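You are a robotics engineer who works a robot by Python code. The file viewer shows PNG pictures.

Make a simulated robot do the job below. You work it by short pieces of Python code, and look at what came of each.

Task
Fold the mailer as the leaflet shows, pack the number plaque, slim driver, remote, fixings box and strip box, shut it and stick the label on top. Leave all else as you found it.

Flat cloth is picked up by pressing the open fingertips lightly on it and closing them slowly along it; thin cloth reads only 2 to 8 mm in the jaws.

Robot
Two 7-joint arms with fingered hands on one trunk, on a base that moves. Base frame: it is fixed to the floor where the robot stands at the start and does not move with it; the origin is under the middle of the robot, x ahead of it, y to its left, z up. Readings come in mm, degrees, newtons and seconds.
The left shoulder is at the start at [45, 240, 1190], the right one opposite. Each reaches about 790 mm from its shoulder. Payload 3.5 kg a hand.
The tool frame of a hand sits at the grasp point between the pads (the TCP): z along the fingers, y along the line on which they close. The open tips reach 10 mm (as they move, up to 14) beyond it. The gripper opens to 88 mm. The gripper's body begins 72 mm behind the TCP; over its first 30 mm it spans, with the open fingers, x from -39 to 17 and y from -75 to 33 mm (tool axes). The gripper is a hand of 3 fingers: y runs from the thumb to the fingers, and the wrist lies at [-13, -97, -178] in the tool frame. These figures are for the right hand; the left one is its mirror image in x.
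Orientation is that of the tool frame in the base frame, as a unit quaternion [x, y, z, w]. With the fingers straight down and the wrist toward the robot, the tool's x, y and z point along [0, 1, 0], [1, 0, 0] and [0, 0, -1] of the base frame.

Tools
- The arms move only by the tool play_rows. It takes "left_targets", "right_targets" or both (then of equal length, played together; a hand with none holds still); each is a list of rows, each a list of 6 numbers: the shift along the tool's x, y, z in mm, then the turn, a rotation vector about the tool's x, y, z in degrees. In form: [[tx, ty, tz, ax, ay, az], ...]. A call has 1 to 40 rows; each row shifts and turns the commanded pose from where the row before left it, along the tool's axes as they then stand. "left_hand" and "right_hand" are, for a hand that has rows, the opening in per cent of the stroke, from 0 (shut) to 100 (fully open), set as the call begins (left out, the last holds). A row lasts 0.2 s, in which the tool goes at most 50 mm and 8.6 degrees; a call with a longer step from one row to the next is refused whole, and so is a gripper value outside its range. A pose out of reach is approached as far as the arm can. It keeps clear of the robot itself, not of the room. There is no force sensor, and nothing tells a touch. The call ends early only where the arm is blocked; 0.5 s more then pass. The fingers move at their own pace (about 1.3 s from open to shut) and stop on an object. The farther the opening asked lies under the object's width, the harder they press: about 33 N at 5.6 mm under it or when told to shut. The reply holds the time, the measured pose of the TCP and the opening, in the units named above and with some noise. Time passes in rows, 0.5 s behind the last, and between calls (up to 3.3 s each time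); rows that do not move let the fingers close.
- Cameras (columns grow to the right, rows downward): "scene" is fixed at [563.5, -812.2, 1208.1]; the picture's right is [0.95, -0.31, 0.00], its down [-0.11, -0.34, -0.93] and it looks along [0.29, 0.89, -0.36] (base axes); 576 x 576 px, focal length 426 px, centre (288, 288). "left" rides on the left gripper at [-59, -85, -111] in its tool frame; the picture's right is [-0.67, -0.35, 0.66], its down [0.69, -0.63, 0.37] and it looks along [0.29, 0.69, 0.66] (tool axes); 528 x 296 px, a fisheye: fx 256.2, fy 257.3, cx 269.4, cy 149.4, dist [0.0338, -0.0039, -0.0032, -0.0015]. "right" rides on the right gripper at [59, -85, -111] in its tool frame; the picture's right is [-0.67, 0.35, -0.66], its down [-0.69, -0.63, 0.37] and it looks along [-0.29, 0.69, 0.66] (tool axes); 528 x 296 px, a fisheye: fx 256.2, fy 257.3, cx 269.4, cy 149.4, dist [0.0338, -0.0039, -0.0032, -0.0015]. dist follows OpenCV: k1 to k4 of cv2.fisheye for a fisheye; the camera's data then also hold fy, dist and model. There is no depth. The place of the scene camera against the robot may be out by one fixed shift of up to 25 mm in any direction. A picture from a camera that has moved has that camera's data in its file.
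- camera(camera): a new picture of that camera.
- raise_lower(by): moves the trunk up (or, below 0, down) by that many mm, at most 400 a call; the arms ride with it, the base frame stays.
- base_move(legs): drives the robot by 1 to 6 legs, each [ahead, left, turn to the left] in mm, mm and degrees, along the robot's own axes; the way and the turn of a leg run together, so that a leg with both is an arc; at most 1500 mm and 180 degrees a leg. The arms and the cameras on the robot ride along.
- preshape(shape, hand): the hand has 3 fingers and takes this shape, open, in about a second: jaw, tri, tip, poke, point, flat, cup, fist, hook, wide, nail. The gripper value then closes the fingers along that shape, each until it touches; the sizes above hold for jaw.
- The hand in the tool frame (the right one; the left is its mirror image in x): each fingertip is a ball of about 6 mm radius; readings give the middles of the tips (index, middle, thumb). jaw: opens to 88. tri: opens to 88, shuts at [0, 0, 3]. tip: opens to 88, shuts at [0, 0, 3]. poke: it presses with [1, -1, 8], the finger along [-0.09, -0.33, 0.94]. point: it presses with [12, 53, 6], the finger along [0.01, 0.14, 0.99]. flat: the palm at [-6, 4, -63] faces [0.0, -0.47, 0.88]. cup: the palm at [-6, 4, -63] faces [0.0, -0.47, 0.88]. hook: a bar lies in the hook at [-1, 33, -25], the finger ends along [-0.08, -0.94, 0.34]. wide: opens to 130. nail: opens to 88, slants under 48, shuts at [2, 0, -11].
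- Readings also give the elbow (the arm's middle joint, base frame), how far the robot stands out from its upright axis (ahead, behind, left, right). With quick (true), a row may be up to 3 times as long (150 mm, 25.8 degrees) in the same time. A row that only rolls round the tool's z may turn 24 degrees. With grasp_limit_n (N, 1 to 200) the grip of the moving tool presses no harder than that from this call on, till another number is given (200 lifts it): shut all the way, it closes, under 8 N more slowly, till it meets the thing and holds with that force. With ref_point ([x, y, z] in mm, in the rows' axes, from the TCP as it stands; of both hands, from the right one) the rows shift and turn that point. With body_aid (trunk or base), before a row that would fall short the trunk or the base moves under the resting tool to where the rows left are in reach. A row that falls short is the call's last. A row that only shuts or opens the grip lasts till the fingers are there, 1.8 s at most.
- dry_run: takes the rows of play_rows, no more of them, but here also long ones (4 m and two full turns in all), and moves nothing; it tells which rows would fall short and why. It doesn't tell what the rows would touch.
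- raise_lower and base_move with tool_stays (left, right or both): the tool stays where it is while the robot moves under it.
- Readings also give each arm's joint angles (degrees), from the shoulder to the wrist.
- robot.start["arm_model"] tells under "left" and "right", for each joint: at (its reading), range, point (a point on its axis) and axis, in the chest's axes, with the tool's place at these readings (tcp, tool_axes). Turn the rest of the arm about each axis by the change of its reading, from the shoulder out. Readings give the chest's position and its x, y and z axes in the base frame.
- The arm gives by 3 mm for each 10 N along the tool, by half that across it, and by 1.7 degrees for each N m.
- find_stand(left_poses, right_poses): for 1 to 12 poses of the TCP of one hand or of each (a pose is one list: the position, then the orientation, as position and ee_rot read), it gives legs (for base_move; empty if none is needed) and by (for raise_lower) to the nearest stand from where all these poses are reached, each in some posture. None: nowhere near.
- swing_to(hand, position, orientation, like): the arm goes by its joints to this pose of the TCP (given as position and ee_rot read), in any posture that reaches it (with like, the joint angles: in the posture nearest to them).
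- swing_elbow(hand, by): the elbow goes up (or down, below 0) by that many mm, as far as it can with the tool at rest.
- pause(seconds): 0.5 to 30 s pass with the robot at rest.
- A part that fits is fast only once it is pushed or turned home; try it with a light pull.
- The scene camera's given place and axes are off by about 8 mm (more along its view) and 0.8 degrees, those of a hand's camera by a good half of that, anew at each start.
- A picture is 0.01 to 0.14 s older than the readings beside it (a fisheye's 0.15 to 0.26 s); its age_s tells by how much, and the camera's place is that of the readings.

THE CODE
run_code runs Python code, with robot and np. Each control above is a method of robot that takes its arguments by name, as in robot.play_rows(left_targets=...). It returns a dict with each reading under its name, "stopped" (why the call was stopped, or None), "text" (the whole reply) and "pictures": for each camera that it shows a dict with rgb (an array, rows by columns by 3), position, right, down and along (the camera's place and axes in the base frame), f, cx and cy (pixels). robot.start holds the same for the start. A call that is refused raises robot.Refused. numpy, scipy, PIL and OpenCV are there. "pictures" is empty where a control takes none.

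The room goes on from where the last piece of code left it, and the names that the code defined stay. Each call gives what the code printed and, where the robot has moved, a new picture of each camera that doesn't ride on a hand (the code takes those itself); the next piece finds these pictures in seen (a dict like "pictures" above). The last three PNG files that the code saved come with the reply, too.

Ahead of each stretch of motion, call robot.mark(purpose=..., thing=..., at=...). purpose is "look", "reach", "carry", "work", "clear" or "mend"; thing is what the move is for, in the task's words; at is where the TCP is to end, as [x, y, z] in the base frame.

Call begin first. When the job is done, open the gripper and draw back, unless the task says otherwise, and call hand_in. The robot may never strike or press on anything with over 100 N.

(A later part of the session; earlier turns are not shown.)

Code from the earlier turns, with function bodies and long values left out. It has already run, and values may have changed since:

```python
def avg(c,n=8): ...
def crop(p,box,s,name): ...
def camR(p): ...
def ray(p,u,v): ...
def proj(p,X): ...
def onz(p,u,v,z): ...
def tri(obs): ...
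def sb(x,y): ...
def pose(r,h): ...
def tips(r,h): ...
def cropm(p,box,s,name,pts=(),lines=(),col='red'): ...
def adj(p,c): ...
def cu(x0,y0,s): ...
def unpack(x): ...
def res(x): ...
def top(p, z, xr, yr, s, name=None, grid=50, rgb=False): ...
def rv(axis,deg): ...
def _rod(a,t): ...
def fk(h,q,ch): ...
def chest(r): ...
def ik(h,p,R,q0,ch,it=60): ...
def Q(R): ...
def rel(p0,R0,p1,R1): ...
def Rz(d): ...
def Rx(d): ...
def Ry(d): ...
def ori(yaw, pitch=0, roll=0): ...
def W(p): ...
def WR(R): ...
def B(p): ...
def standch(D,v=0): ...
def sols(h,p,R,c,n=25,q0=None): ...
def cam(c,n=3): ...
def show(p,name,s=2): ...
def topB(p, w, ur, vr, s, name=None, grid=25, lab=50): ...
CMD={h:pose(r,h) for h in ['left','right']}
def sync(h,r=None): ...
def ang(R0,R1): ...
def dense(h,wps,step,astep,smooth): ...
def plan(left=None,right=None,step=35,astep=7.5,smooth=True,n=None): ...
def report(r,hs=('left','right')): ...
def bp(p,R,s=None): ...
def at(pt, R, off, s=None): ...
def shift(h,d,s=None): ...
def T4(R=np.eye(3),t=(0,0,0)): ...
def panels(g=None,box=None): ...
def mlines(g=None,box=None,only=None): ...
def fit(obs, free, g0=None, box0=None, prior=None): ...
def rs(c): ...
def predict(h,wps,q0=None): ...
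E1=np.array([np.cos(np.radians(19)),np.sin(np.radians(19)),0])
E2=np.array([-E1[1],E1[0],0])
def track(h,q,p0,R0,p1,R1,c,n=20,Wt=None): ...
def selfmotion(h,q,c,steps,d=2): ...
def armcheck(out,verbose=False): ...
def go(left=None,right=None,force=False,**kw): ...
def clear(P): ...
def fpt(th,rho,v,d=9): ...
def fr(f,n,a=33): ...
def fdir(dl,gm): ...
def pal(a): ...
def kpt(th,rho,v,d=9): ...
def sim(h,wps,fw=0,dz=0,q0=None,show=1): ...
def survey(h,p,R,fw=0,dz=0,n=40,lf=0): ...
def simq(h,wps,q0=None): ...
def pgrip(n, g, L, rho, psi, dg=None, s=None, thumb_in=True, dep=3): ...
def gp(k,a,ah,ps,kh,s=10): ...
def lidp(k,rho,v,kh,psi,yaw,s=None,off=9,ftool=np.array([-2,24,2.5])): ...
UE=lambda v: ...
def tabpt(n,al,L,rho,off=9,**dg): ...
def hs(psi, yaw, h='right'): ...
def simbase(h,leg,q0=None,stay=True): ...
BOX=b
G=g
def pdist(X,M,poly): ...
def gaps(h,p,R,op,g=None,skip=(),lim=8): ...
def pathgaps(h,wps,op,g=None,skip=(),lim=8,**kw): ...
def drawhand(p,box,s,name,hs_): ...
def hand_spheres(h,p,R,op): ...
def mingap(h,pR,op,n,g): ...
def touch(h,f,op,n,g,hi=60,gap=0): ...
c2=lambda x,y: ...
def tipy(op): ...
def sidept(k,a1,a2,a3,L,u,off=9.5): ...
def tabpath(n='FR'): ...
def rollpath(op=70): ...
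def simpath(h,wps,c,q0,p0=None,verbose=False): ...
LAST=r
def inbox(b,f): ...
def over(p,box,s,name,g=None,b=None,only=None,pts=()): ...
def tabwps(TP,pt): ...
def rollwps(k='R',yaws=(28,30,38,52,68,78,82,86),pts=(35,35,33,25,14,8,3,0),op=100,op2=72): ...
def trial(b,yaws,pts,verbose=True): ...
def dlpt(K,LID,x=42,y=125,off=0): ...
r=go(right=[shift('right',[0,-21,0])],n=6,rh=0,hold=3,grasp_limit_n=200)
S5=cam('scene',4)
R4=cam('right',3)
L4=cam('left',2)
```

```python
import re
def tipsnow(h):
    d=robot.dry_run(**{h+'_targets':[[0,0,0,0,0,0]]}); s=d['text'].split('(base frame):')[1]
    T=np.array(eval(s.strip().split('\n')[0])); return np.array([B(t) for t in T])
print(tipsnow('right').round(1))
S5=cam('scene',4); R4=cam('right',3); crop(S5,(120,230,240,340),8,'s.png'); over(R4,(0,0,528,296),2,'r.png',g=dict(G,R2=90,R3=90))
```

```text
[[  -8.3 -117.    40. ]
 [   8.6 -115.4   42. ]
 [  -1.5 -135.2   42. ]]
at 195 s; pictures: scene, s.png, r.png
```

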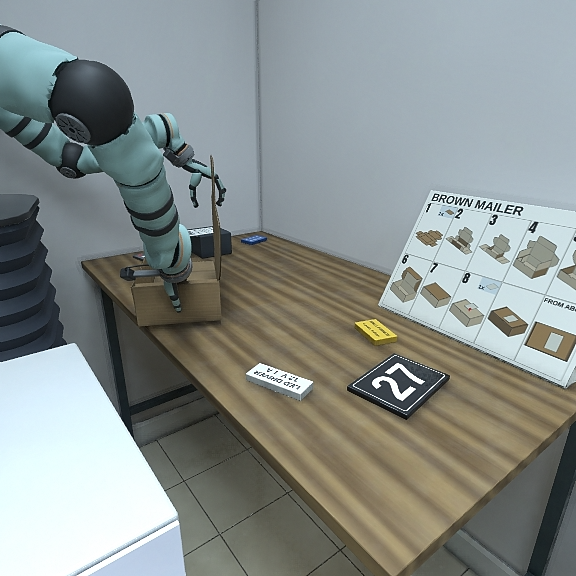

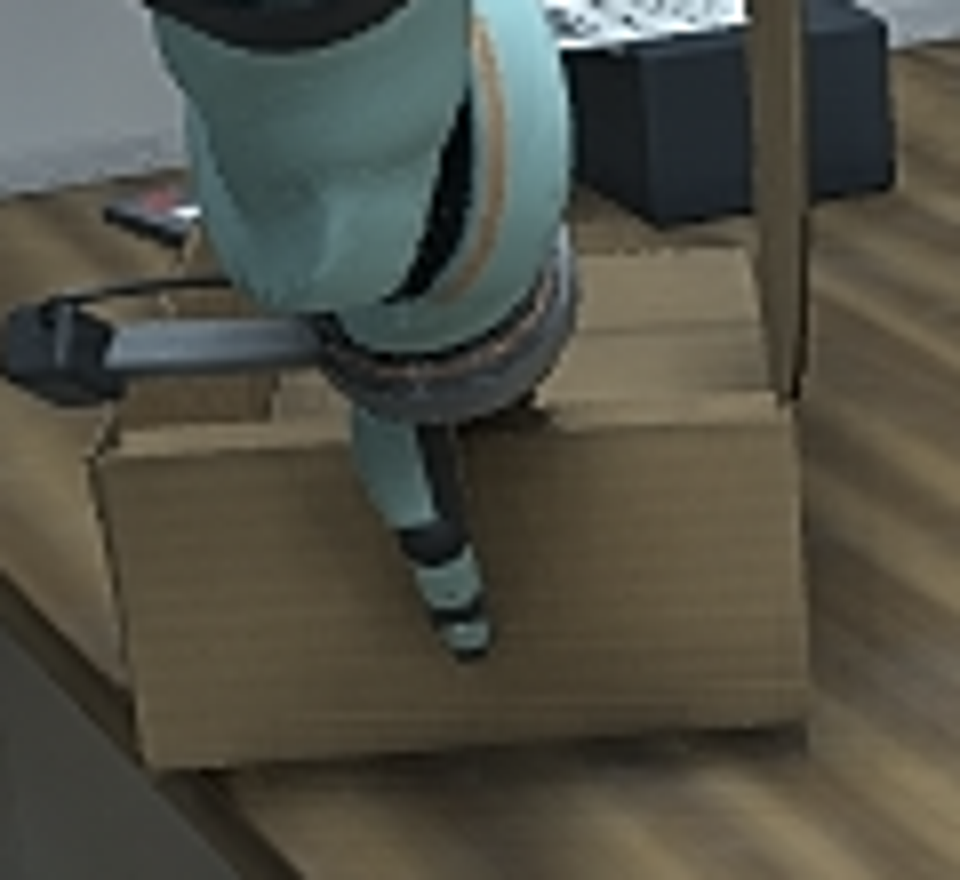

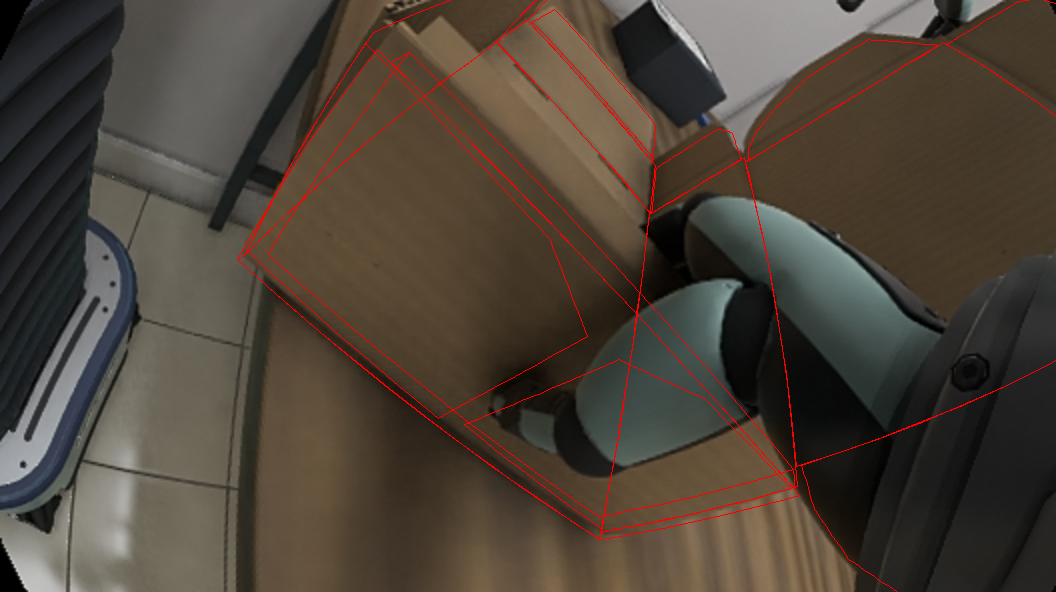

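```python
c=cu(120,230,8)
obs=[(S5,'R1',1,*c(104,462)),(S5,'R1',2,*c(794,420)),(S5,'base',(-88,-136),*c(152,768)),(S5,'base',(88,-136),*c(808,720)),(S5,'L3',1,*c(748,252)),(S5,'F',5,*c(92,458)),
(R4,'base',(-88,-136),*c2(243,250)),(R4,'base',(88,-136),*c2(603,530)),(R4,'R1',1,*c2(386,22)),(R4,'base',(87.5,130),*c2(648,213)),(R4,'base',(63.5,127.5),*c2(628,192)),(R4,'base',(-63.5,127.5),*c2(512,67))]
g,b=fit(obs,['x','y','z','a','tp','tr','F','R1'],dict(G,R1=90,R2=90,R3=90),BOX)
G.update(R1=90,R2=90,R3=90,K=84,LID=-2,KR=90,FR=90)
BOX.update(o=np.r_[b['o'][:2],782.],a=b['a']); print(tipsnow('right').round(1))
def klwps(TP,op=40,L=60,rho=50):
    o=[]
    for al,psi,yw in TP:
        f=lambda of: at(tabpt('KL',al,L,rho,off=of),hs(psi,yw,'left'),[2,tipy(op),2.5])
        o.append(f(touch('left',f,op,'KL',{'KL':al},hi=16)))
    return o
TP=[(-6,35,0),(25,35,0),(55,38,5),(85,42,12),(110,44,18),(133,44,24)]
wp=klwps(TP)
for w,t in zip(wp,TP): print(B(w[0]).round(),gaps('left',*w,40,{'KL':t[0]},lim=14))
pre=at([105,262,62],hs(35,0,'left'),[2,24,2.5]); upl=shift('left',[25,8,38]); mid=bp([70,260,170],hs(65,0,'left'))
pathgaps('left',[upl,mid,pre,wp[0]],45,lim=8)
_=simpath('left',[upl,mid,pre]+wp,chest(LAST),LAST['left_joint angles'],CMD['left'],True)
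```

```text
res [-1.6, 0.9, -1.8, 1.0, -2.1, 1.4, -0.9, 1.3, 2.8, 1.9, 0.0, 0.5, -1.2, -1.2, 2.5, 0.5, 1.1, 1.5, -0.7, -1.7, -0.2, -1.3, 0.9, -0.2]
{'F': np.float64(89.3), 'R1': np.float64(88.7)} [594.7 210.5 782.8] -8.52 {'tp': np.float64(-0.6), 'tr': np.float64(-1.3)}
[[-6.700e+00 -1.218e+02  4.000e+01]
 [ 1.030e+01 -1.203e+02  4.200e+01]
 [ 1.000e-01 -1.400e+02  4.200e+01]]
[ 84. 190.  51.] ['KL:index3 -1']
[ 54. 190.  54.] ['KL:index3 -1']
[ 28. 178.  57.] ['KL:index3 -1']
[ 11. 154.  59.] ['KL:index3 -1']
[ 10. 129.  59.] ['KL:index2 -1']
[ 17. 111.  59.] ['KL:index1 -2']
0 [ 70. 145. 215.] ['DL:index2 -0']
1 [ 80. 148. 232.] ['DL:index2 -3']
2 [ 90. 150. 246.] ['DL:index3 -1']
3 [ 95. 153. 253.] ['DL:index3 5']
4 [ 94. 157. 252.] ['DL:index3 6']
5 [ 92. 166. 248.] ['DL:index3 5']
6 [ 89. 179. 242.] ['DL:index3 4']
7 [ 85. 194. 233.] ['DL:index3 2']
8 [ 82. 210. 224.] ['DL:index3 4']
24 [ 84. 210.  52.] ['KL:index3 7']
25 [ 84. 190.  51.] ['KL:index3 7']
   [  43.   27.  -29.   91.   53. -101.   71.] [ 382.  494. 1123.] [794. 680. 149.] 0.1
   [ 34.  36. -17.  66.  89. -68.  13.] [ 332.  550. 1117.] [794. 703.  93.] 0.3
   [ 169.  146.  116.    3.  163. -163.   -3.] [ 108.  634. 1209.] [ 797.  870. -331.] 990.1
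   [ 169.  146.  115.    3.  163. -163.  -14.] [ 108.  634. 1208.] [1005. 1255. -331.] 1014.7
   [ 169.  146.  115.    3.  163. -163.  -15.] [ 108.  634. 1208.] [1005. 1255. -331.] 1014.7
   [ 169.  146.  115.    3.  163. -163.  -25.] [ 108.  634. 1208.] [1005. 1255. -331.] 986.4
   [ 169.  146.  113.    3.  163. -163.  -39.] [ 107.  634. 1208.] [1005. 1255. -331.] 965.6
   [ 169.  146.  112.    3.  163. -163.  -52.] [ 106.  633. 1208.] [1005. 1255. -331.] 964.5
   [ 169.  146.  111.    3.  163. -163.  -61.] [ 106.  633. 1208.] [1005. 1255. -331.] 975.0
at 195 s; pictures: scene
```

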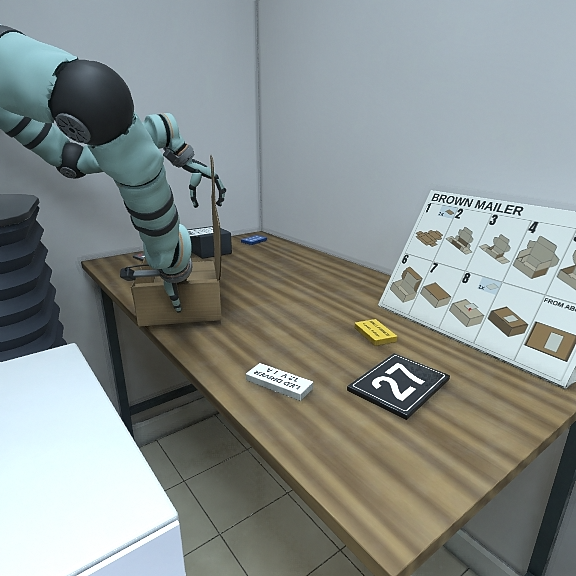

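```python
crop(S5,(120,215,280,275),8,'s.png')
def chest_at(x,y,hd,c=None):
    c0=c or chest(LAST); x0,y0,h0=LAST['robot x, y, heading']; Rr=Rz(hd-h0)
    return (np.array([x,y,0])+Rr@(c0[0]-[x0,y0,0]),Rr@c0[1])
def ew(e1,e2): return (e1*E1+e2*E2)[:2]
def flwps():
    o=[]
    for al,yw,pt in ((-10,8,7),(20,20,5),(50,36,2),(80,52,0),(105,64,0),(133,70,0)):
        f=lambda of: at(tabpt('FL',al,60,46,off=of),ori(-yw,pt),[2,56,-11])
        o.append(f(touch('left',f,100,'FL',{'FL':al})))
    return o
def leftsim(rob,bt,br,q0,yaws=(32,34,42,54,68,78,82,86),pts=(35,35,33,25,14,8,3,0),v=False):
    c_=chest_at(*ew(rob[0],rob[1]),rob[2]); mk=lambda b_:dict(o=np.r_[ew(b_[0],b_[1]),782.],a=b_[2])
    w1=inbox(mk(bt),lambda:[at([105,262,62],hs(35,0,'left'),[2,24,2.5])]+klwps(TP)+[bp([-60,260,110],hs(65,10,'left')),bp([-170,215,50],ori(-8,7))]+flwps())
    def f():
        wp,st=rollwps('L',yaws,pts)
        return [at([-125,290,45],ori(-yaws[0],15),[2,50,2]),at([-100,293,-22],ori(-yaws[0],33),[2,50,2])]+wp[:7]+[bp([0,110,42],ori(-86,6))]
    w2=inbox(mk(br),f)
    r_=simpath('left',w1+w2,c_,q0,None,v)
    print(rob,bt,br,'wall',[int(s[2][2]) for s in r_],'e',round(max(s[3] for s in r_),1)); print('   J6',[int(s[0][5]) for s in r_],'J4max',int(max(s[0][3] for s in r_)))
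qT=[10,10,-30,105,10,-80,60]
for rob,bt,br in (((205,-75,32),(640,-5,30),(627,5,47)),((205,-40,30),(640,-10,30),(627,-10,47)),((205,-75,32),(627,0,47),(627,0,47)),((195,-60,25),(635,-20,35),(627,-20,47))):
    leftsim(rob,bt,br,qT)
```

```text
(205, -75, 32) (640, -5, 30) (627, 5, 47) wall [104, 104, 176, 181, 189, 189, 197, 94, 94, 207, 167, 119, 107, 107, 116, 101, 233, 256, 241, 214, 98, 73, 79, 114, 145] e 0.3
   J6 [-55, -45, -41, -40, -41, -44, -51, -39, -55, -53, -48, -40, -30, -23, -24, -16, 31, 35, 29, 13, -15, -27, -18, -11, 1] J4max 121
(205, -40, 30) (640, -10, 30) (627, -10, 47) wall [109, 109, 172, 157, 152, 152, 162, 64, 64, 180, 143, 97, 84, 84, 92, 82, 218, 271, 256, 233, 62, 52, 63, 101, 130] e 0.3
   J6 [-45, -37, -32, -31, -32, -36, -43, -41, -61, -59, -54, -45, -35, -26, -25, -21, 36, 39, 32, 12, -28, -38, -27, -20, -8] J4max 125
(205, -75, 32) (627, 0, 47) (627, 0, 47) wall [92, 92, 144, 166, 174, 173, 160, 149, 150, 308, 256, 185, 142, 127, 127, 129, 229, 261, 246, 223, 94, 73, 80, 118, 150] e 0.3
   J6 [16, 2, -6, -14, -21, -23, -19, -51, -65, -64, -61, -58, -51, -44, -43, -17, 32, 36, 30, 13, -17, -28, -18, -11, 0] J4max 124
(195, -60, 25) (635, -20, 35) (627, -20, 47) wall [126, 129, 158, 138, 126, 126, 137, 72, 72, 198, 161, 113, 96, 96, 100, 96, 221, 281, 266, 251, 66, 60, 74, 113, 141] e 0.3
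   J6 [-33, -23, -18, -14, -11, -16, -25, -39, -66, -65, -59, -49, -39, -29, -27, -21, 40, 43, 37, 20, -30, -36, -26, -20, -8] J4max 126
at 195 s; pictures: s.png
```

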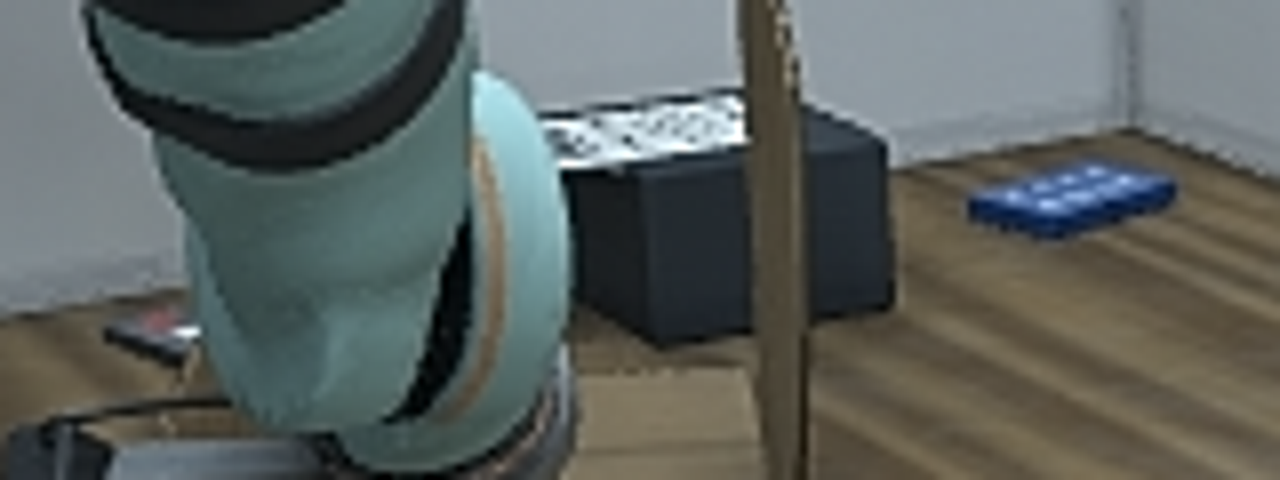

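```python
c=cu(120,215,8)
print('remote',onz(S5,*c(106,338),779.5).round(),onz(S5,*c(177,368),779.5).round(),'block',onz(S5,*c(659,346),779.5).round(),onz(S5,*c(895,308),779.5).round())
TP=[(-6,35,0),(25,35,0),(55,38,5),(85,42,12),(110,44,18),(133,44,24)]
def relwps(f):
    return [(B(w[0]),Rz(BOX['a']).T@w[1]) for w in f()]
KLr=relwps(lambda:[at([105,262,62],hs(35,0,'left'),[2,24,2.5])]+klwps(TP)+[bp([-60,250,110],hs(70,10,'left'))])
FLr=relwps(lambda:[bp([-170,205,50],ori(-8,7))]+flwps())
def RLf(y0):
    ys=(y0,y0+2,y0+6,max(54,y0+10),max(68,y0+12),78,82,86); pts=(35,35,33,25,14,8,3,0); wp,st=rollwps('L',ys,pts)
    d=np.array([np.cos(np.radians(y0)),-np.sin(np.radians(y0)),0]); t0=np.array([-60,280,0])
    return [at(t0-70*d+[0,0,45],ori(-y0,15),[2,50,2]),at(t0-45*d+[0,0,-22],ori(-y0,33),[2,50,2])]+wp[:7]+[bp([0,110,42],ori(-86,6))]
RLr={y0:relwps(lambda:RLf(y0)) for y0 in (32,48,62)}
def evalc(rob,bx,seq,q0,h='left',v=False):
    c_=chest_at(*ew(rob[0],rob[1]),rob[2]); o=np.r_[ew(bx[0],bx[1]),782.]; Ra=Rz(bx[2]); w=[(o+Ra@p,Ra@R) for p,R in seq]
    s=1 if h=='right' else -1
    body=min(min(np.linalg.norm((p+R@t)[:2]-ew(rob[0],rob[1]))-r0 for t,r0 in (([s*59,-90,-119],25),([-s*13,-97,-178],50),([0,-50,0],10)) if (p+R@t)[2]<1060) for p,R in w)
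    r_=simpath(h,w,c_,q0,None,v); return r_,body
for rob in ((205,-75,19),(205,-75,30),(205,-30,19),(205,-30,30)):
  for bx,y0 in (((640,-20,55),48),((655,-20,63),48),((665,-20,70),62)):
    r1,b1=evalc(rob,bx,KLr+FLr,qT); r2,b2=evalc(rob,bx,RLr[y0],r1[-1][0])
    print(rob,bx,'KL',int(min(s[2][2] for s in r1[1:8])),'FL',int(min(s[2][2] for s in r1[8:])),'roll',int(min(s[2][2] for s in r2)),'body',int(b1),int(b2),'e',round(max(s[3] for s in r1+r2),1),'J4',int(max(s[0][3] for s in r1+r2)))
```

```text
remote [471. 645. 780.] [499. 594. 780.] block [686. 569. 780.] [789. 594. 780.]
(205, -75, 19) (640, -20, 55) KL 162 FL 165 roll 108 body 51 197 e 0.2 J4 134
(205, -75, 19) (655, -20, 63) KL 222 FL 213 roll 142 body 36 141 e 0.3 J4 134
(205, -75, 19) (665, -20, 70) KL 260 FL 265 roll 145 body 50 133 e 0.3 J4 132
(205, -75, 30) (640, -20, 55) KL 167 FL 177 roll 118 body 51 197 e 0.1 J4 130
(205, -75, 30) (655, -20, 63) KL 230 FL 227 roll 152 body 36 141 e 0.2 J4 130
(205, -75, 30) (665, -20, 70) KL 275 FL 279 roll 158 body 50 133 e 0.2 J4 129
(205, -30, 19) (640, -20, 55) KL 154 FL 162 roll 94 body 23 155 e 0.2 J4 134
(205, -30, 19) (655, -20, 63) KL 214 FL 218 roll 168 body 34 97 e 160.3 J4 133
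(205, -30, 19) (665, -20, 70) KL 251 FL 245 roll 193 body 65 89 e 174.8 J4 133
(205, -30, 30) (640, -20, 55) KL 163 FL 173 roll 103 body 23 155 e 0.2 J4 130
(205, -30, 30) (655, -20, 63) KL 222 FL 230 roll 153 body 34 97 e 0.3 J4 128
(205, -30, 30) (665, -20, 70) KL 268 FL 279 roll 139 body 65 89 e 0.3 J4 126
at 195 s; pictures: none, as the robot has not moved
```

```python
def flwps(ys=(25,32,44,56,66,70)):
    o=[]
    for al,yw,pt in zip((-10,20,50,80,105,133),ys,(7,5,2,0,0,0)):
        f=lambda of: at(tabpt('FL',al,60,46,off=of),ori(-yw,pt),[2,56,-11])
        o.append(f(touch('left',f,100,'FL',{'FL':al})))
    return o
FLr=relwps(lambda:[at([-135,195,75],ori(-25,7),[2,56,-11])]+flwps())
qR=[10,20,-40,100,10,-85,80]
for rob in ((150,-75,19),(150,-75,27),(120,-60,22),(150,-40,25)):
  for bx,y0 in (((635,-20,50),40),((640,-20,55),48),((650,-20,60),48)):
    if y0 not in RLr: RLr[y0]=relwps(lambda:RLf(y0))
    r1,b1=evalc(rob,bx,KLr+FLr,qT); r2,b2=evalc(rob,bx,RLr[y0],r1[-1][0])
    o=np.r_[ew(bx[0],bx[1]),782.]; c_=chest_at(*ew(rob[0],rob[1]),rob[2])
    r3=simpath('right',[(o+Rz(a)@[-90,-30,46],ori(a)) for a in (-8,20,bx[2]+4)],c_,qR)
    print(rob,bx,'KL',int(min(s[2][2] for s in r1[1:8])),'FL',int(min(s[2][2] for s in r1[8:])),'roll',int(min(s[2][2] for s in r2)),'body',int(b1),int(b2),'e',round(max(s[3] for s in r1+r2+r3),1),'J4',int(max(s[0][3] for s in r1+r2)),int(min(s[0][3] for s in r1+r2+r3)),'cabR',[int(s[2][0]) for s in r3],r3[-1][0].round())
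```

```text
(150, -75, 19) (635, -20, 50) KL 126 FL 136 roll 89 body 115 220 e 0.3 J4 127 62 cabR [74, 136, 104] [ 31.  22. -57.  85.  35. -58.  44.]
(150, -75, 19) (640, -20, 55) KL 163 FL 154 roll 102 body 96 212 e 0.3 J4 129 61 cabR [74, 138, 107] [ 34.  23. -59.  82.  41. -53.  36.]
(150, -75, 19) (650, -20, 60) KL 200 FL 177 roll 119 body 77 172 e 0.2 J4 129 58 cabR [74, 141, 112] [ 38.  24. -61.  77.  49. -48.  26.]
(150, -75, 27) (635, -20, 50) KL 127 FL 144 roll 95 body 115 220 e 0.3 J4 123 68 cabR [77, 124, 94] [ 24.  28. -52.  92.  32. -60.  50.]
(150, -75, 27) (640, -20, 55) KL 168 FL 164 roll 110 body 96 212 e 0.3 J4 125 68 cabR [77, 126, 97] [ 27.  30. -54.  89.  38. -55.  42.]
(150, -75, 27) (650, -20, 60) KL 206 FL 189 roll 126 body 77 172 e 0.2 J4 125 67 cabR [77, 128, 102] [ 31.  32. -56.  85.  45. -50.  33.]
(120, -60, 22) (635, -20, 50) KL 127 FL 138 roll 83 body 131 213 e 0.3 J4 122 62 cabR [79, 142, 114] [ 31.  25. -54.  82.  38. -55.  41.]
(120, -60, 22) (640, -20, 55) KL 164 FL 157 roll 99 body 107 204 e 0.3 J4 124 61 cabR [79, 144, 117] [ 34.  26. -56.  79.  45. -50.  32.]
(120, -60, 22) (650, -20, 60) KL 200 FL 182 roll 115 body 95 164 e 0.2 J4 124 59 cabR [79, 148, 122] [ 39.  27. -58.  73.  54. -45.  20.]
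(150, -40, 25) (635, -20, 50) KL 127 FL 133 roll 75 body 96 185 e 0.3 J4 124 69 cabR [92, 130, 103] [ 24.  32. -53.  93.  35. -57.  47.]
(150, -40, 25) (640, -20, 55) KL 162 FL 155 roll 92 body 71 178 e 0.3 J4 126 70 cabR [92, 132, 105] [ 28.  34. -55.  90.  41. -52.  39.]
(150, -40, 25) (650, -20, 60) KL 198 FL 183 roll 118 body 59 137 e 0.3 J4 125 70 cabR [92, 135, 110] [ 32.  36. -58.  86.  48. -46.  29.]
at 195 s; pictures: none, as the robot has not moved
```

```python
print(robot.start['stands out'])
FLr=relwps(lambda:[at([-130,200,70],ori(-55,5),[2,56,-11])]+flwps((55,56,58,62,68,72)))
for w,al in zip(FLr[1:],(-10,20,50,80,105,133)): print(w[0].round(),gaps('left',*bp(*w),100,{'FL':al,'KL':90},lim=12))
for rob in ((160,-80,28),(175,-70,28)):
  for bx,y0 in (((640,-20,55),48),((645,-25,57),48)):
    r1,b1=evalc(rob,bx,KLr+FLr,qT); r2,b2=evalc(rob,bx,RLr[y0],r1[-1][0])
    print(rob,bx,'KL',int(min(s[2][2] for s in r1[1:8])),'FL',int(min(s[2][2] for s in r1[8:])),'roll',[int(s[2][2]) for s in r2],'body',int(b1),int(b2),'e',round(max(s[3] for s in r1+r2),1),'J6',[int(s[0][5]) for s in r1+r2])
top(R4,250,(-150,500),(-200,450),1.2,'t.png')
```

```text
[519.0, 230.0, 300.0, 313.0]
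[-148.  230.   27.] ['FL:middle2 -1']
[-114.  235.   31.] ['FL:middle2 -1']
[-81. 222.  35.] ['FL:middle2 -1']
[-61. 200.  38.] ['FL:index2 -1']
[-51. 178.  38.] ['FL:index2 -1']
[-54. 153.  38.] ['FL:index1 -0']
(160, -80, 28) (640, -20, 55) KL 169 FL 158 roll [145, 187, 267, 264, 221, 126, 112, 117, 142, 163] body 140 215 e 0.3 J6 [-8, -14, -17, -22, -27, -29, -24, -73, -55, -48, -49, -52, -53, -50, -49, -15, 32, 36, 28, 8, -29, -44, -34, -28, -13]
(160, -80, 28) (645, -25, 57) KL 189 FL 170 roll [157, 202, 289, 285, 244, 129, 119, 125, 148, 168] body 126 195 e 0.3 J6 [-12, -15, -18, -23, -28, -30, -26, -74, -58, -51, -52, -55, -56, -53, -52, -18, 33, 37, 29, 6, -34, -48, -37, -31, -16]
(175, -70, 28) (640, -20, 55) KL 167 FL 153 roll [141, 188, 267, 264, 224, 119, 105, 110, 133, 152] body 123 201 e 0.3 J6 [-10, -15, -17, -22, -28, -29, -26, -72, -55, -48, -50, -54, -55, -52, -51, -14, 34, 37, 30, 9, -31, -47, -38, -32, -18]
(175, -70, 28) (645, -25, 57) KL 187 FL 165 roll [153, 202, 289, 285, 250, 123, 113, 118, 139, 157] body 109 182 e 0.3 J6 [-12, -16, -18, -23, -29, -31, -27, -74, -58, -51, -53, -56, -58, -55, -54, -17, 35, 39, 31, 8, -36, -51, -40, -35, -21]
at 195 s; pictures: t.png
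```

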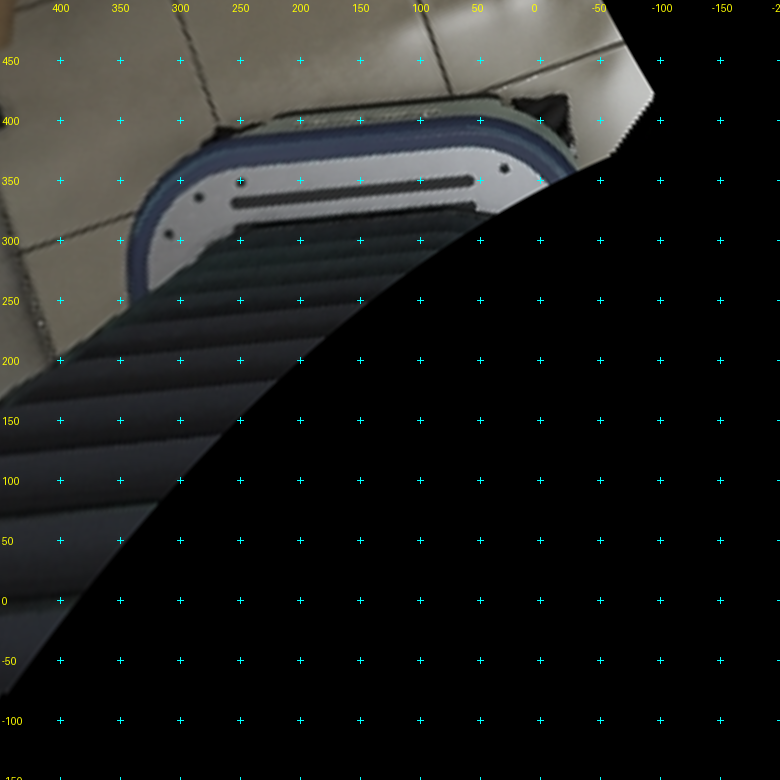

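```python
FLr=relwps(lambda:[at([-118,215,70],ori(-62,5),[2,56,-11])]+flwps((62,62,62,64,68,72)))
for rob in ((100,-80,26),(120,-95,26),(100,-95,32),(130,-80,28)):
  for bx,y0 in (((640,-15,50),40),((645,-15,54),48)):
    r1,b1=evalc(rob,bx,KLr+FLr,qT); r2,b2=evalc(rob,bx,RLr[y0],r1[-1][0])
    o=np.r_[ew(bx[0],bx[1]),782.]; c_=chest_at(*ew(rob[0],rob[1]),rob[2])
    r3=simpath('right',[(o+Rz(a)@[-90,-30,46],ori(a)) for a in (20,bx[2]+4)],c_,[30,35,-60,95,35,-65,50])
    print(rob,bx,'KL',int(min(s[2][2] for s in r1[1:8])),'FL',int(min(s[2][2] for s in r1[8:])),'roll',int(min(s[2][2] for s in r2)),'body',int(b1),int(b2),'e',round(max(s[3] for s in r1+r2+r3),1),'J4min',int(min(s[0][3] for s in r1+r2+r3)),'cabR',[int(s[2][0]) for s in r3],'J6',[int(s[0][5]) for s in r2])
```

```text
(100, -80, 26) (640, -15, 50) KL 123 FL 115 roll 101 body 238 245 e 0.3 J4min 60 cabR [111, 126] J6 [-23, 25, 31, 23, 2, -26, -26, -8, 5, 19]
(100, -80, 26) (645, -15, 54) KL 158 FL 130 roll 107 body 217 244 e 0.3 J4min 63 cabR [112, 129] J6 [-21, 27, 33, 24, 4, -28, -34, -18, -4, 13]
(120, -95, 26) (640, -15, 50) KL 127 FL 122 roll 109 body 236 252 e 0.3 J4min 64 cabR [105, 116] J6 [-19, 27, 33, 25, 5, -23, -26, -11, 1, 15]
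(120, -95, 26) (645, -15, 54) KL 157 FL 138 roll 116 body 215 252 e 0.2 J4min 64 cabR [106, 120] J6 [-16, 29, 34, 26, 7, -25, -34, -21, -10, 9]
(100, -95, 32) (640, -15, 50) KL 157 FL 117 roll 112 body 249 259 e 0.3 J4min 50 cabR [110, 117] J6 [-24, 26, 33, 25, 3, -23, -17, 1, 12, 24]
(100, -95, 32) (645, -15, 54) KL 152 FL 151 roll 130 body 228 258 e 0.3 J4min 53 cabR [111, 120] J6 [-19, 25, 32, 23, 4, -24, -30, -11, 16, 27]
(130, -80, 28) (640, -15, 50) KL 119 FL 118 roll 101 body 218 235 e 0.3 J4min 65 cabR [107, 110] J6 [-20, 27, 32, 24, 4, -26, -30, -15, -2, 14]
(130, -80, 28) (645, -15, 54) KL 158 FL 137 roll 111 body 197 235 e 0.3 J4min 65 cabR [108, 113] J6 [-18, 28, 33, 25, 5, -27, -38, -25, -16, 6]
at 195 s; pictures: none, as the robot has not moved
```

```python
r=go(right=[shift('right',[0,0,-12])],n=3,rh=0); print(r['right_fingertips'])
S5=cam('scene',3); crop(S5,(120,230,240,340),8,'s0.png')
p=B(CMD['right'][0])
o1=shift('right',[0,2,9],4); o2=bp([p[0]-2,p[1]+8,112],ori(80,4)); o3=bp([-45,-85,135],ori(45,0))
robot.mark(purpose='clear',thing='mailer right side wall',at=o3[0].round().tolist())
go(right=[o1,o2,o3],dry=True)
```

```text
right B [  -1.6 -136.6   33.4] err [-6.8 -2.4  3.7] aerr 0.8 w 13.1 q [64, 41, -113, 84, 45, 4, 22] elb [484.0, -199.0, 1209.0]
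   tipsB [[-5.4, -124.6, 32.9], [8.8, -123.4, 33.5], [-0.7, -138.3, 33.2]]
t 195.5 stopped None chest [144.5, 135.9, 1303.6]
[[4.6, 11.6, 1.6], [-9.4, 13.9, 1.4], [-1.0, -1.6, 0.0]]
right: cab 207/271 wall 847/595 elbow zmin 1145 wrist zmin 977 end elb [ 443. -217. 1145.] q [ 46.  39. -77. 115.  40. -75.  84.] e 0.0
DRY 10 every row is in reach
right fingertips at the last pose, as now bent (base frame): [[540.0, 144.0, 914.0], [550.0, 134.0, 914.0], [532.0, 131.0, 916.0]]
at 196 s; pictures: scene, s0.png
```

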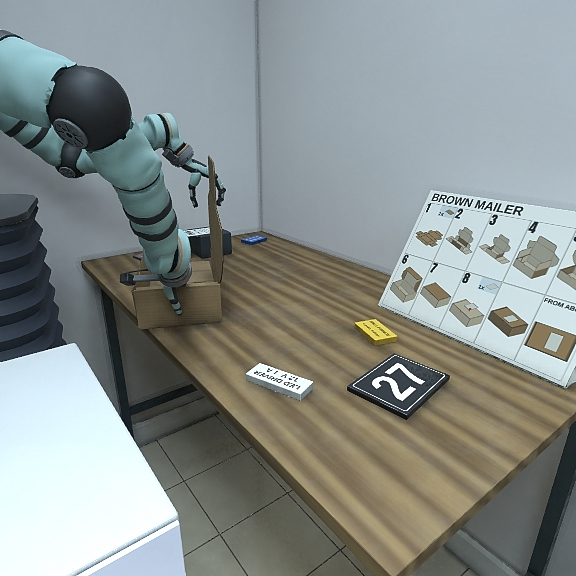

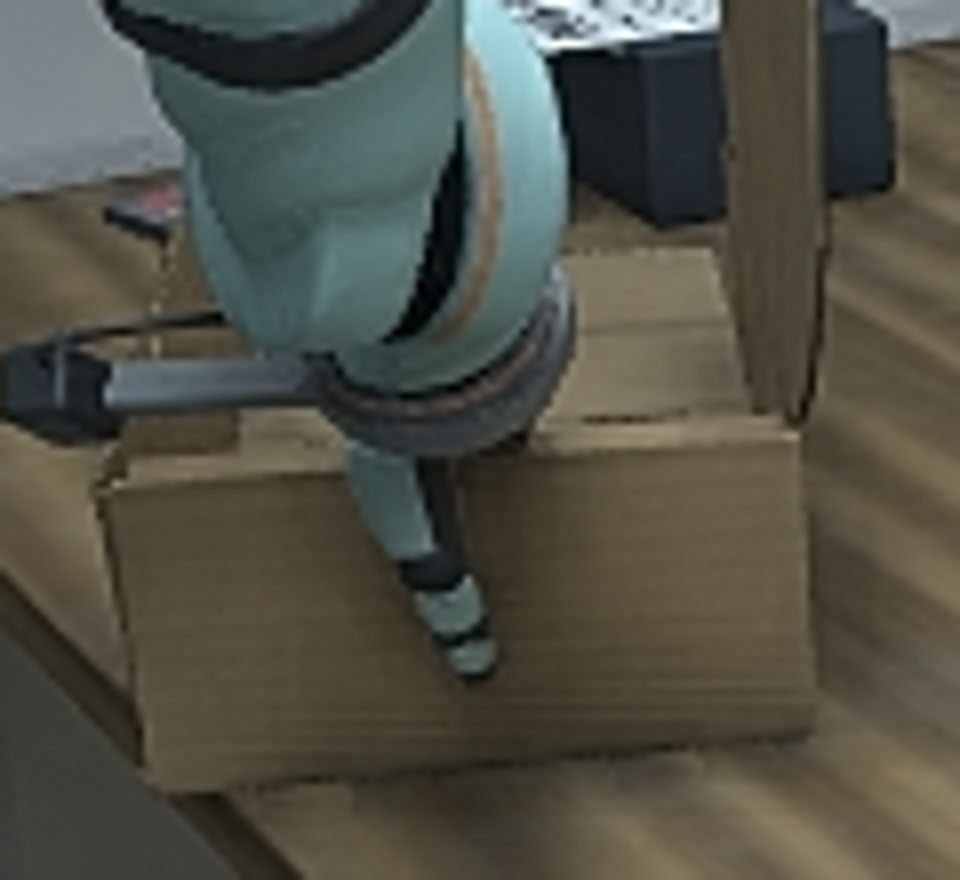

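```python
o0=shift('right',[0,2,4],2)
r=go(right=[o0,o2,o3],rh=45)
S5=cam('scene',4); R4=cam('right',3); crop(S5,(100,230,240,340),8,'s.png'); show(R4,'r.png')
```

```text
right B [-50.1 -87.  134.6] err [-5.1 -2.  -0.4] aerr 0.9 w 38.0 q [48, 40, -79, 116, 41, -76, 87] elb [447.0, -216.0, 1151.0]
   tipsB [[-36.1, -66.2, 131.6], [-25.2, -76.1, 131.6], [-68.7, -106.0, 132.1]]
t 199.7 stopped None chest [143.5, 136.2, 1304.4]
at 200 s; pictures: scene, s.png, r.png
```

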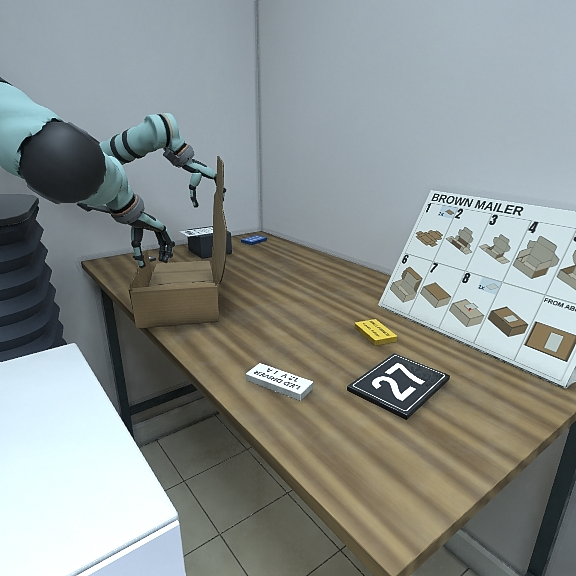

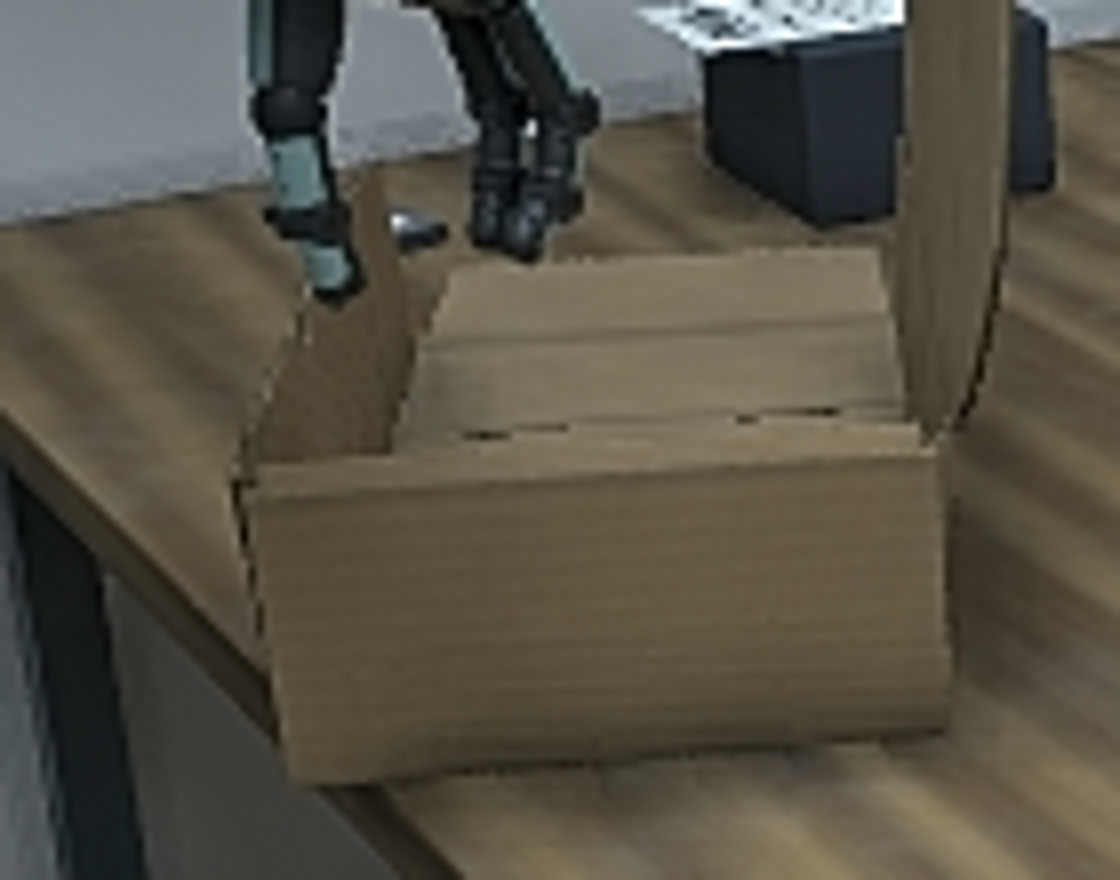

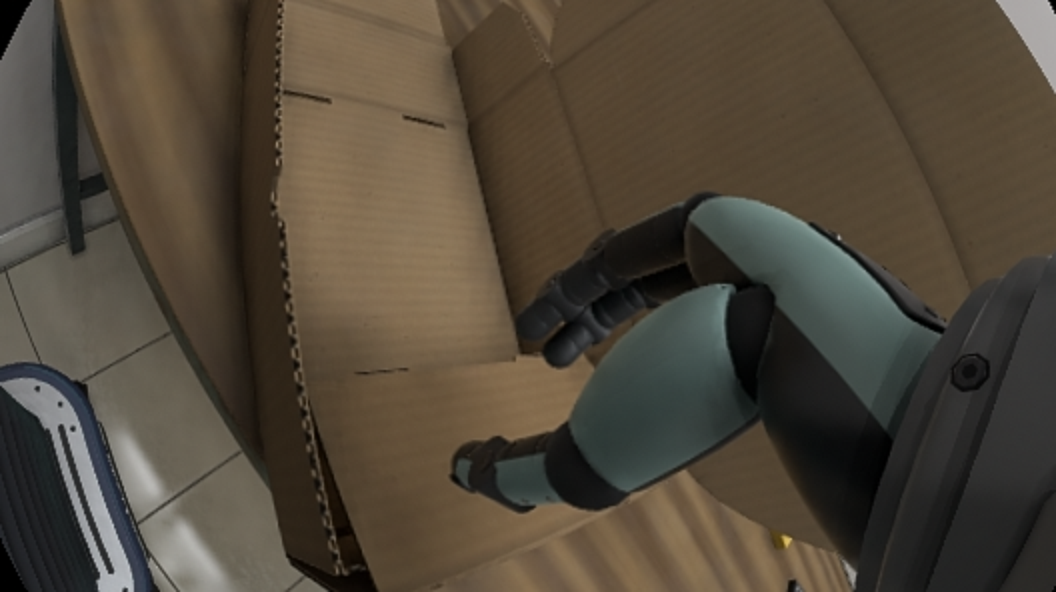

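```python
R4=cam('right',6); crop(R4,(120,160,330,296),6,'r.png')
c=cu(100,230,8)
obs=[(S5,'R1',1,*c(246,497)),(S5,'R1',2,*c(936,455)),(S5,'base',(-88,-136),*c(293,782)),(S5,'base',(88,-136),*c(950,728)),(S5,'L3',1,*c(876,250)),(S5,'L3',2,*c(453,268)),(S5,'F',5,*c(238,485)),(S5,'R3',0,*c(258,466)),(S5,'R3',3,*c(918,424)),
(R4,'base',(87.5,133),*c2(469,124)),(R4,'base',(63.5,127.5),*c2(444,126)),(R4,'base',(28,127.5),*c2(404,118)),(R4,'base',(-28,127.5),*c2(331,101)),(R4,'F',5,*c2(340,570)),(R4,'R3',2,*c2(516,359)),(R4,'LID',(0,122),*c2(552,68)),(R4,'R3',(86,-63.5),*c2(356,374)),(R4,'R3',(86,-28),*c2(409,369))]
g,b=fit(obs,['x','y','a','F','K','R1','R2','R3'],dict(G,R1=88,R2=50,R3=80,K=88,LID=2),BOX)
over(R4,(0,0,528,296),2,'r2.png',g=g,b=b); over(S5,(100,230,240,340),8,'s.png',g=g,b=b)
```

```text
res [3.3, -3.5, 2.1, -4.1, 2.1, 0.3, 2.7, -0.0, 0.3, -0.3, -0.2, 0.6, -1.0, -1.1, 4.4, 0.4, 2.4, 0.2, 0.4, 0.6, 1.1, -0.6, 0.9, -1.3, 1.4, -0.4, 0.3, 0.3, 17.5, -2.8, -0.2, 0.5, -13.8, 2.3, -6.7, 1.3]
{'F': np.float64(83.0), 'K': np.float64(87.9), 'R1': np.float64(93.7), 'R2': np.float64(110.7), 'R3': np.float64(19.1)} [591.8 217.7 782. ] -5.63 {}
at 200 s; pictures: r.png, r2.png, s.png
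```

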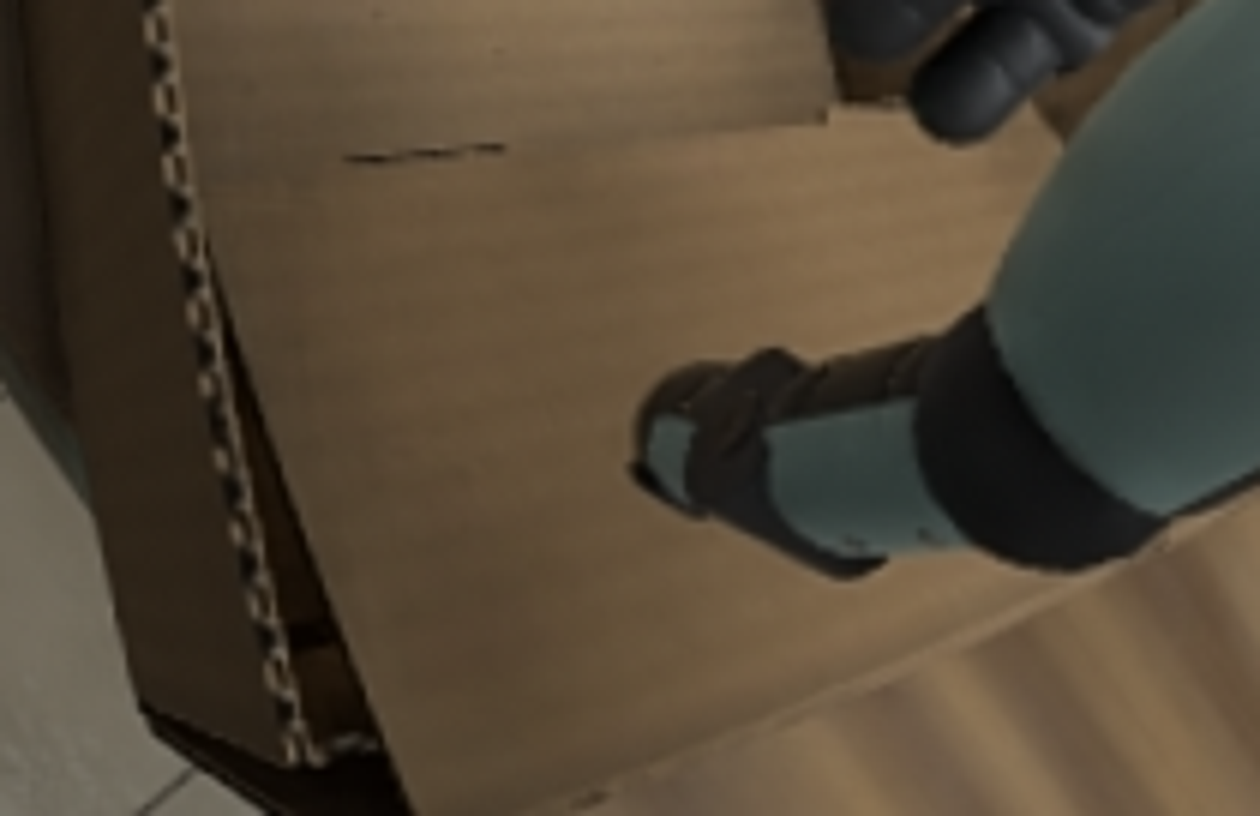

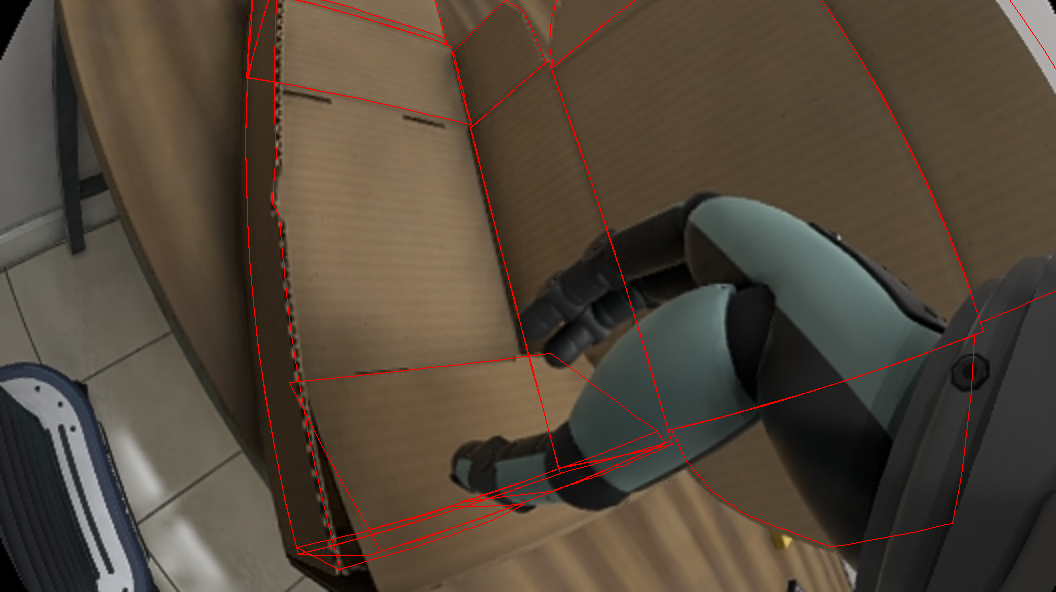

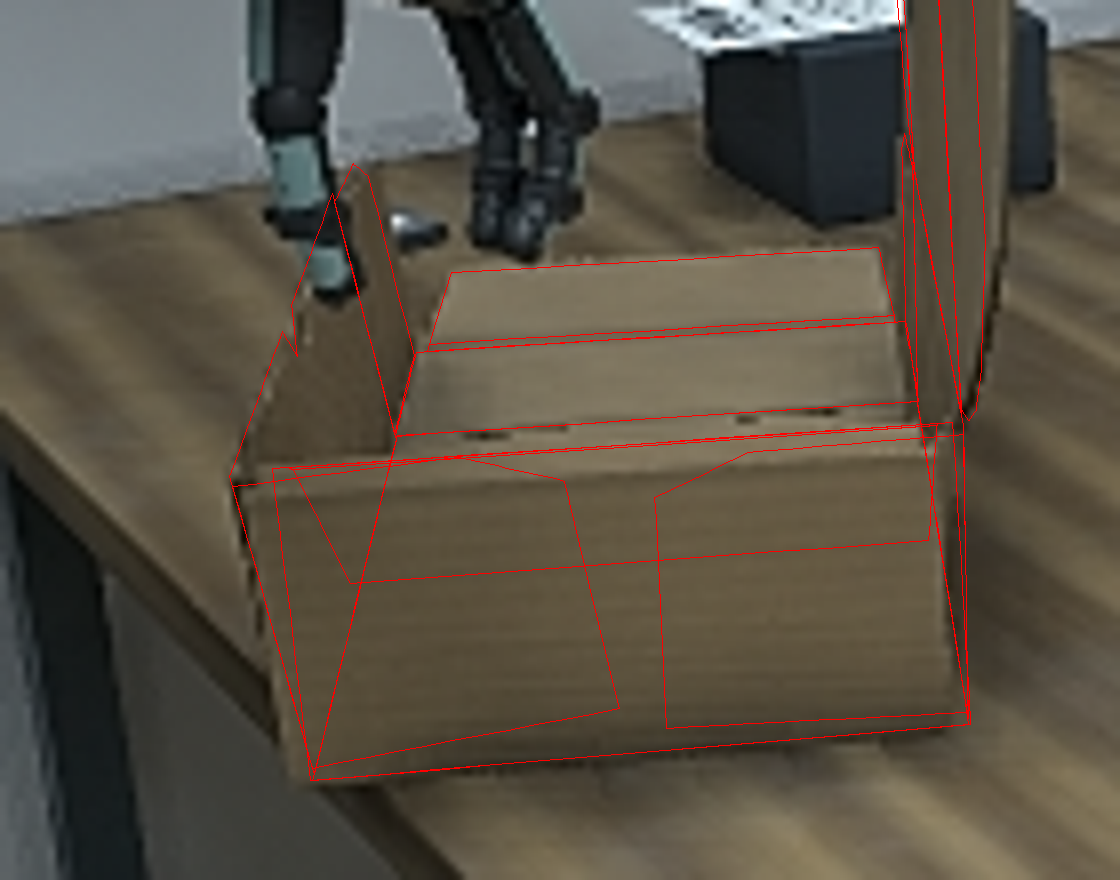

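```python
obs=[(S5,'R1',1,*c(246,497)),(S5,'R1',2,*c(936,455)),(S5,'base',(-88,-135),*c(293,782)),(S5,'base',(88,-135),*c(950,728)),(S5,'L3',1,*c(876,250)),(S5,'L3',2,*c(453,268)),(S5,'F',5,*c(238,485)),(S5,'R3',0,*c(258,466)),(S5,'R3',3,*c(918,424)),
(R4,'base',(87.5,133),*c2(469,124)),(R4,'base',(63.5,127.5),*c2(444,126)),(R4,'base',(28,127.5),*c2(404,118)),(R4,'base',(-28,127.5),*c2(331,101)),(R4,'F',5,*c2(340,570)),(R4,'R3',(86,28),*c2(516,360)),(R4,'LID',(0,122),*c2(552,68)),(R4,'base',(-88,-135),*c2(287,556))]
g,b=fit(obs,['x','y','a','F','K','R1','R2','R3'],dict(G,R1=88,R2=50,R3=80,K=88,LID=2),BOX)
over(R4,(0,0,528,296),2,'r2.png',g=g,b=b,only=['R1','R2','R3','F','base']); over(S5,(100,230,240,340),8,'s.png',g=g,b=b,only=['R1','R2','R3','F','base','K'])
crop(robot.start['pictures']['scene'],(370,180,576,390),5,'leaf.png')
```

```text
res [-0.3, 0.1, 0.3, -0.4, -0.3, 0.2, 0.4, 0.2, 0.4, -0.1, -0.1, 0.5, -1.0, -1.4, 0.1, 0.1, 0.3, 0.0, -0.4, 1.1, 0.2, -0.3, -0.2, -1.2, 0.1, -0.7, 0.1, -0.8, 0.0, 0.0, -0.5, 1.0, 0.4, 1.4]
{'F': np.float64(86.1), 'K': np.float64(87.2), 'R1': np.float64(81.6), 'R2': np.float64(43.9), 'R3': np.float64(80.7)} [588.3 217.8 782. ] -6.29 {}
at 200 s; pictures: r2.png, s.png, leaf.png
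```

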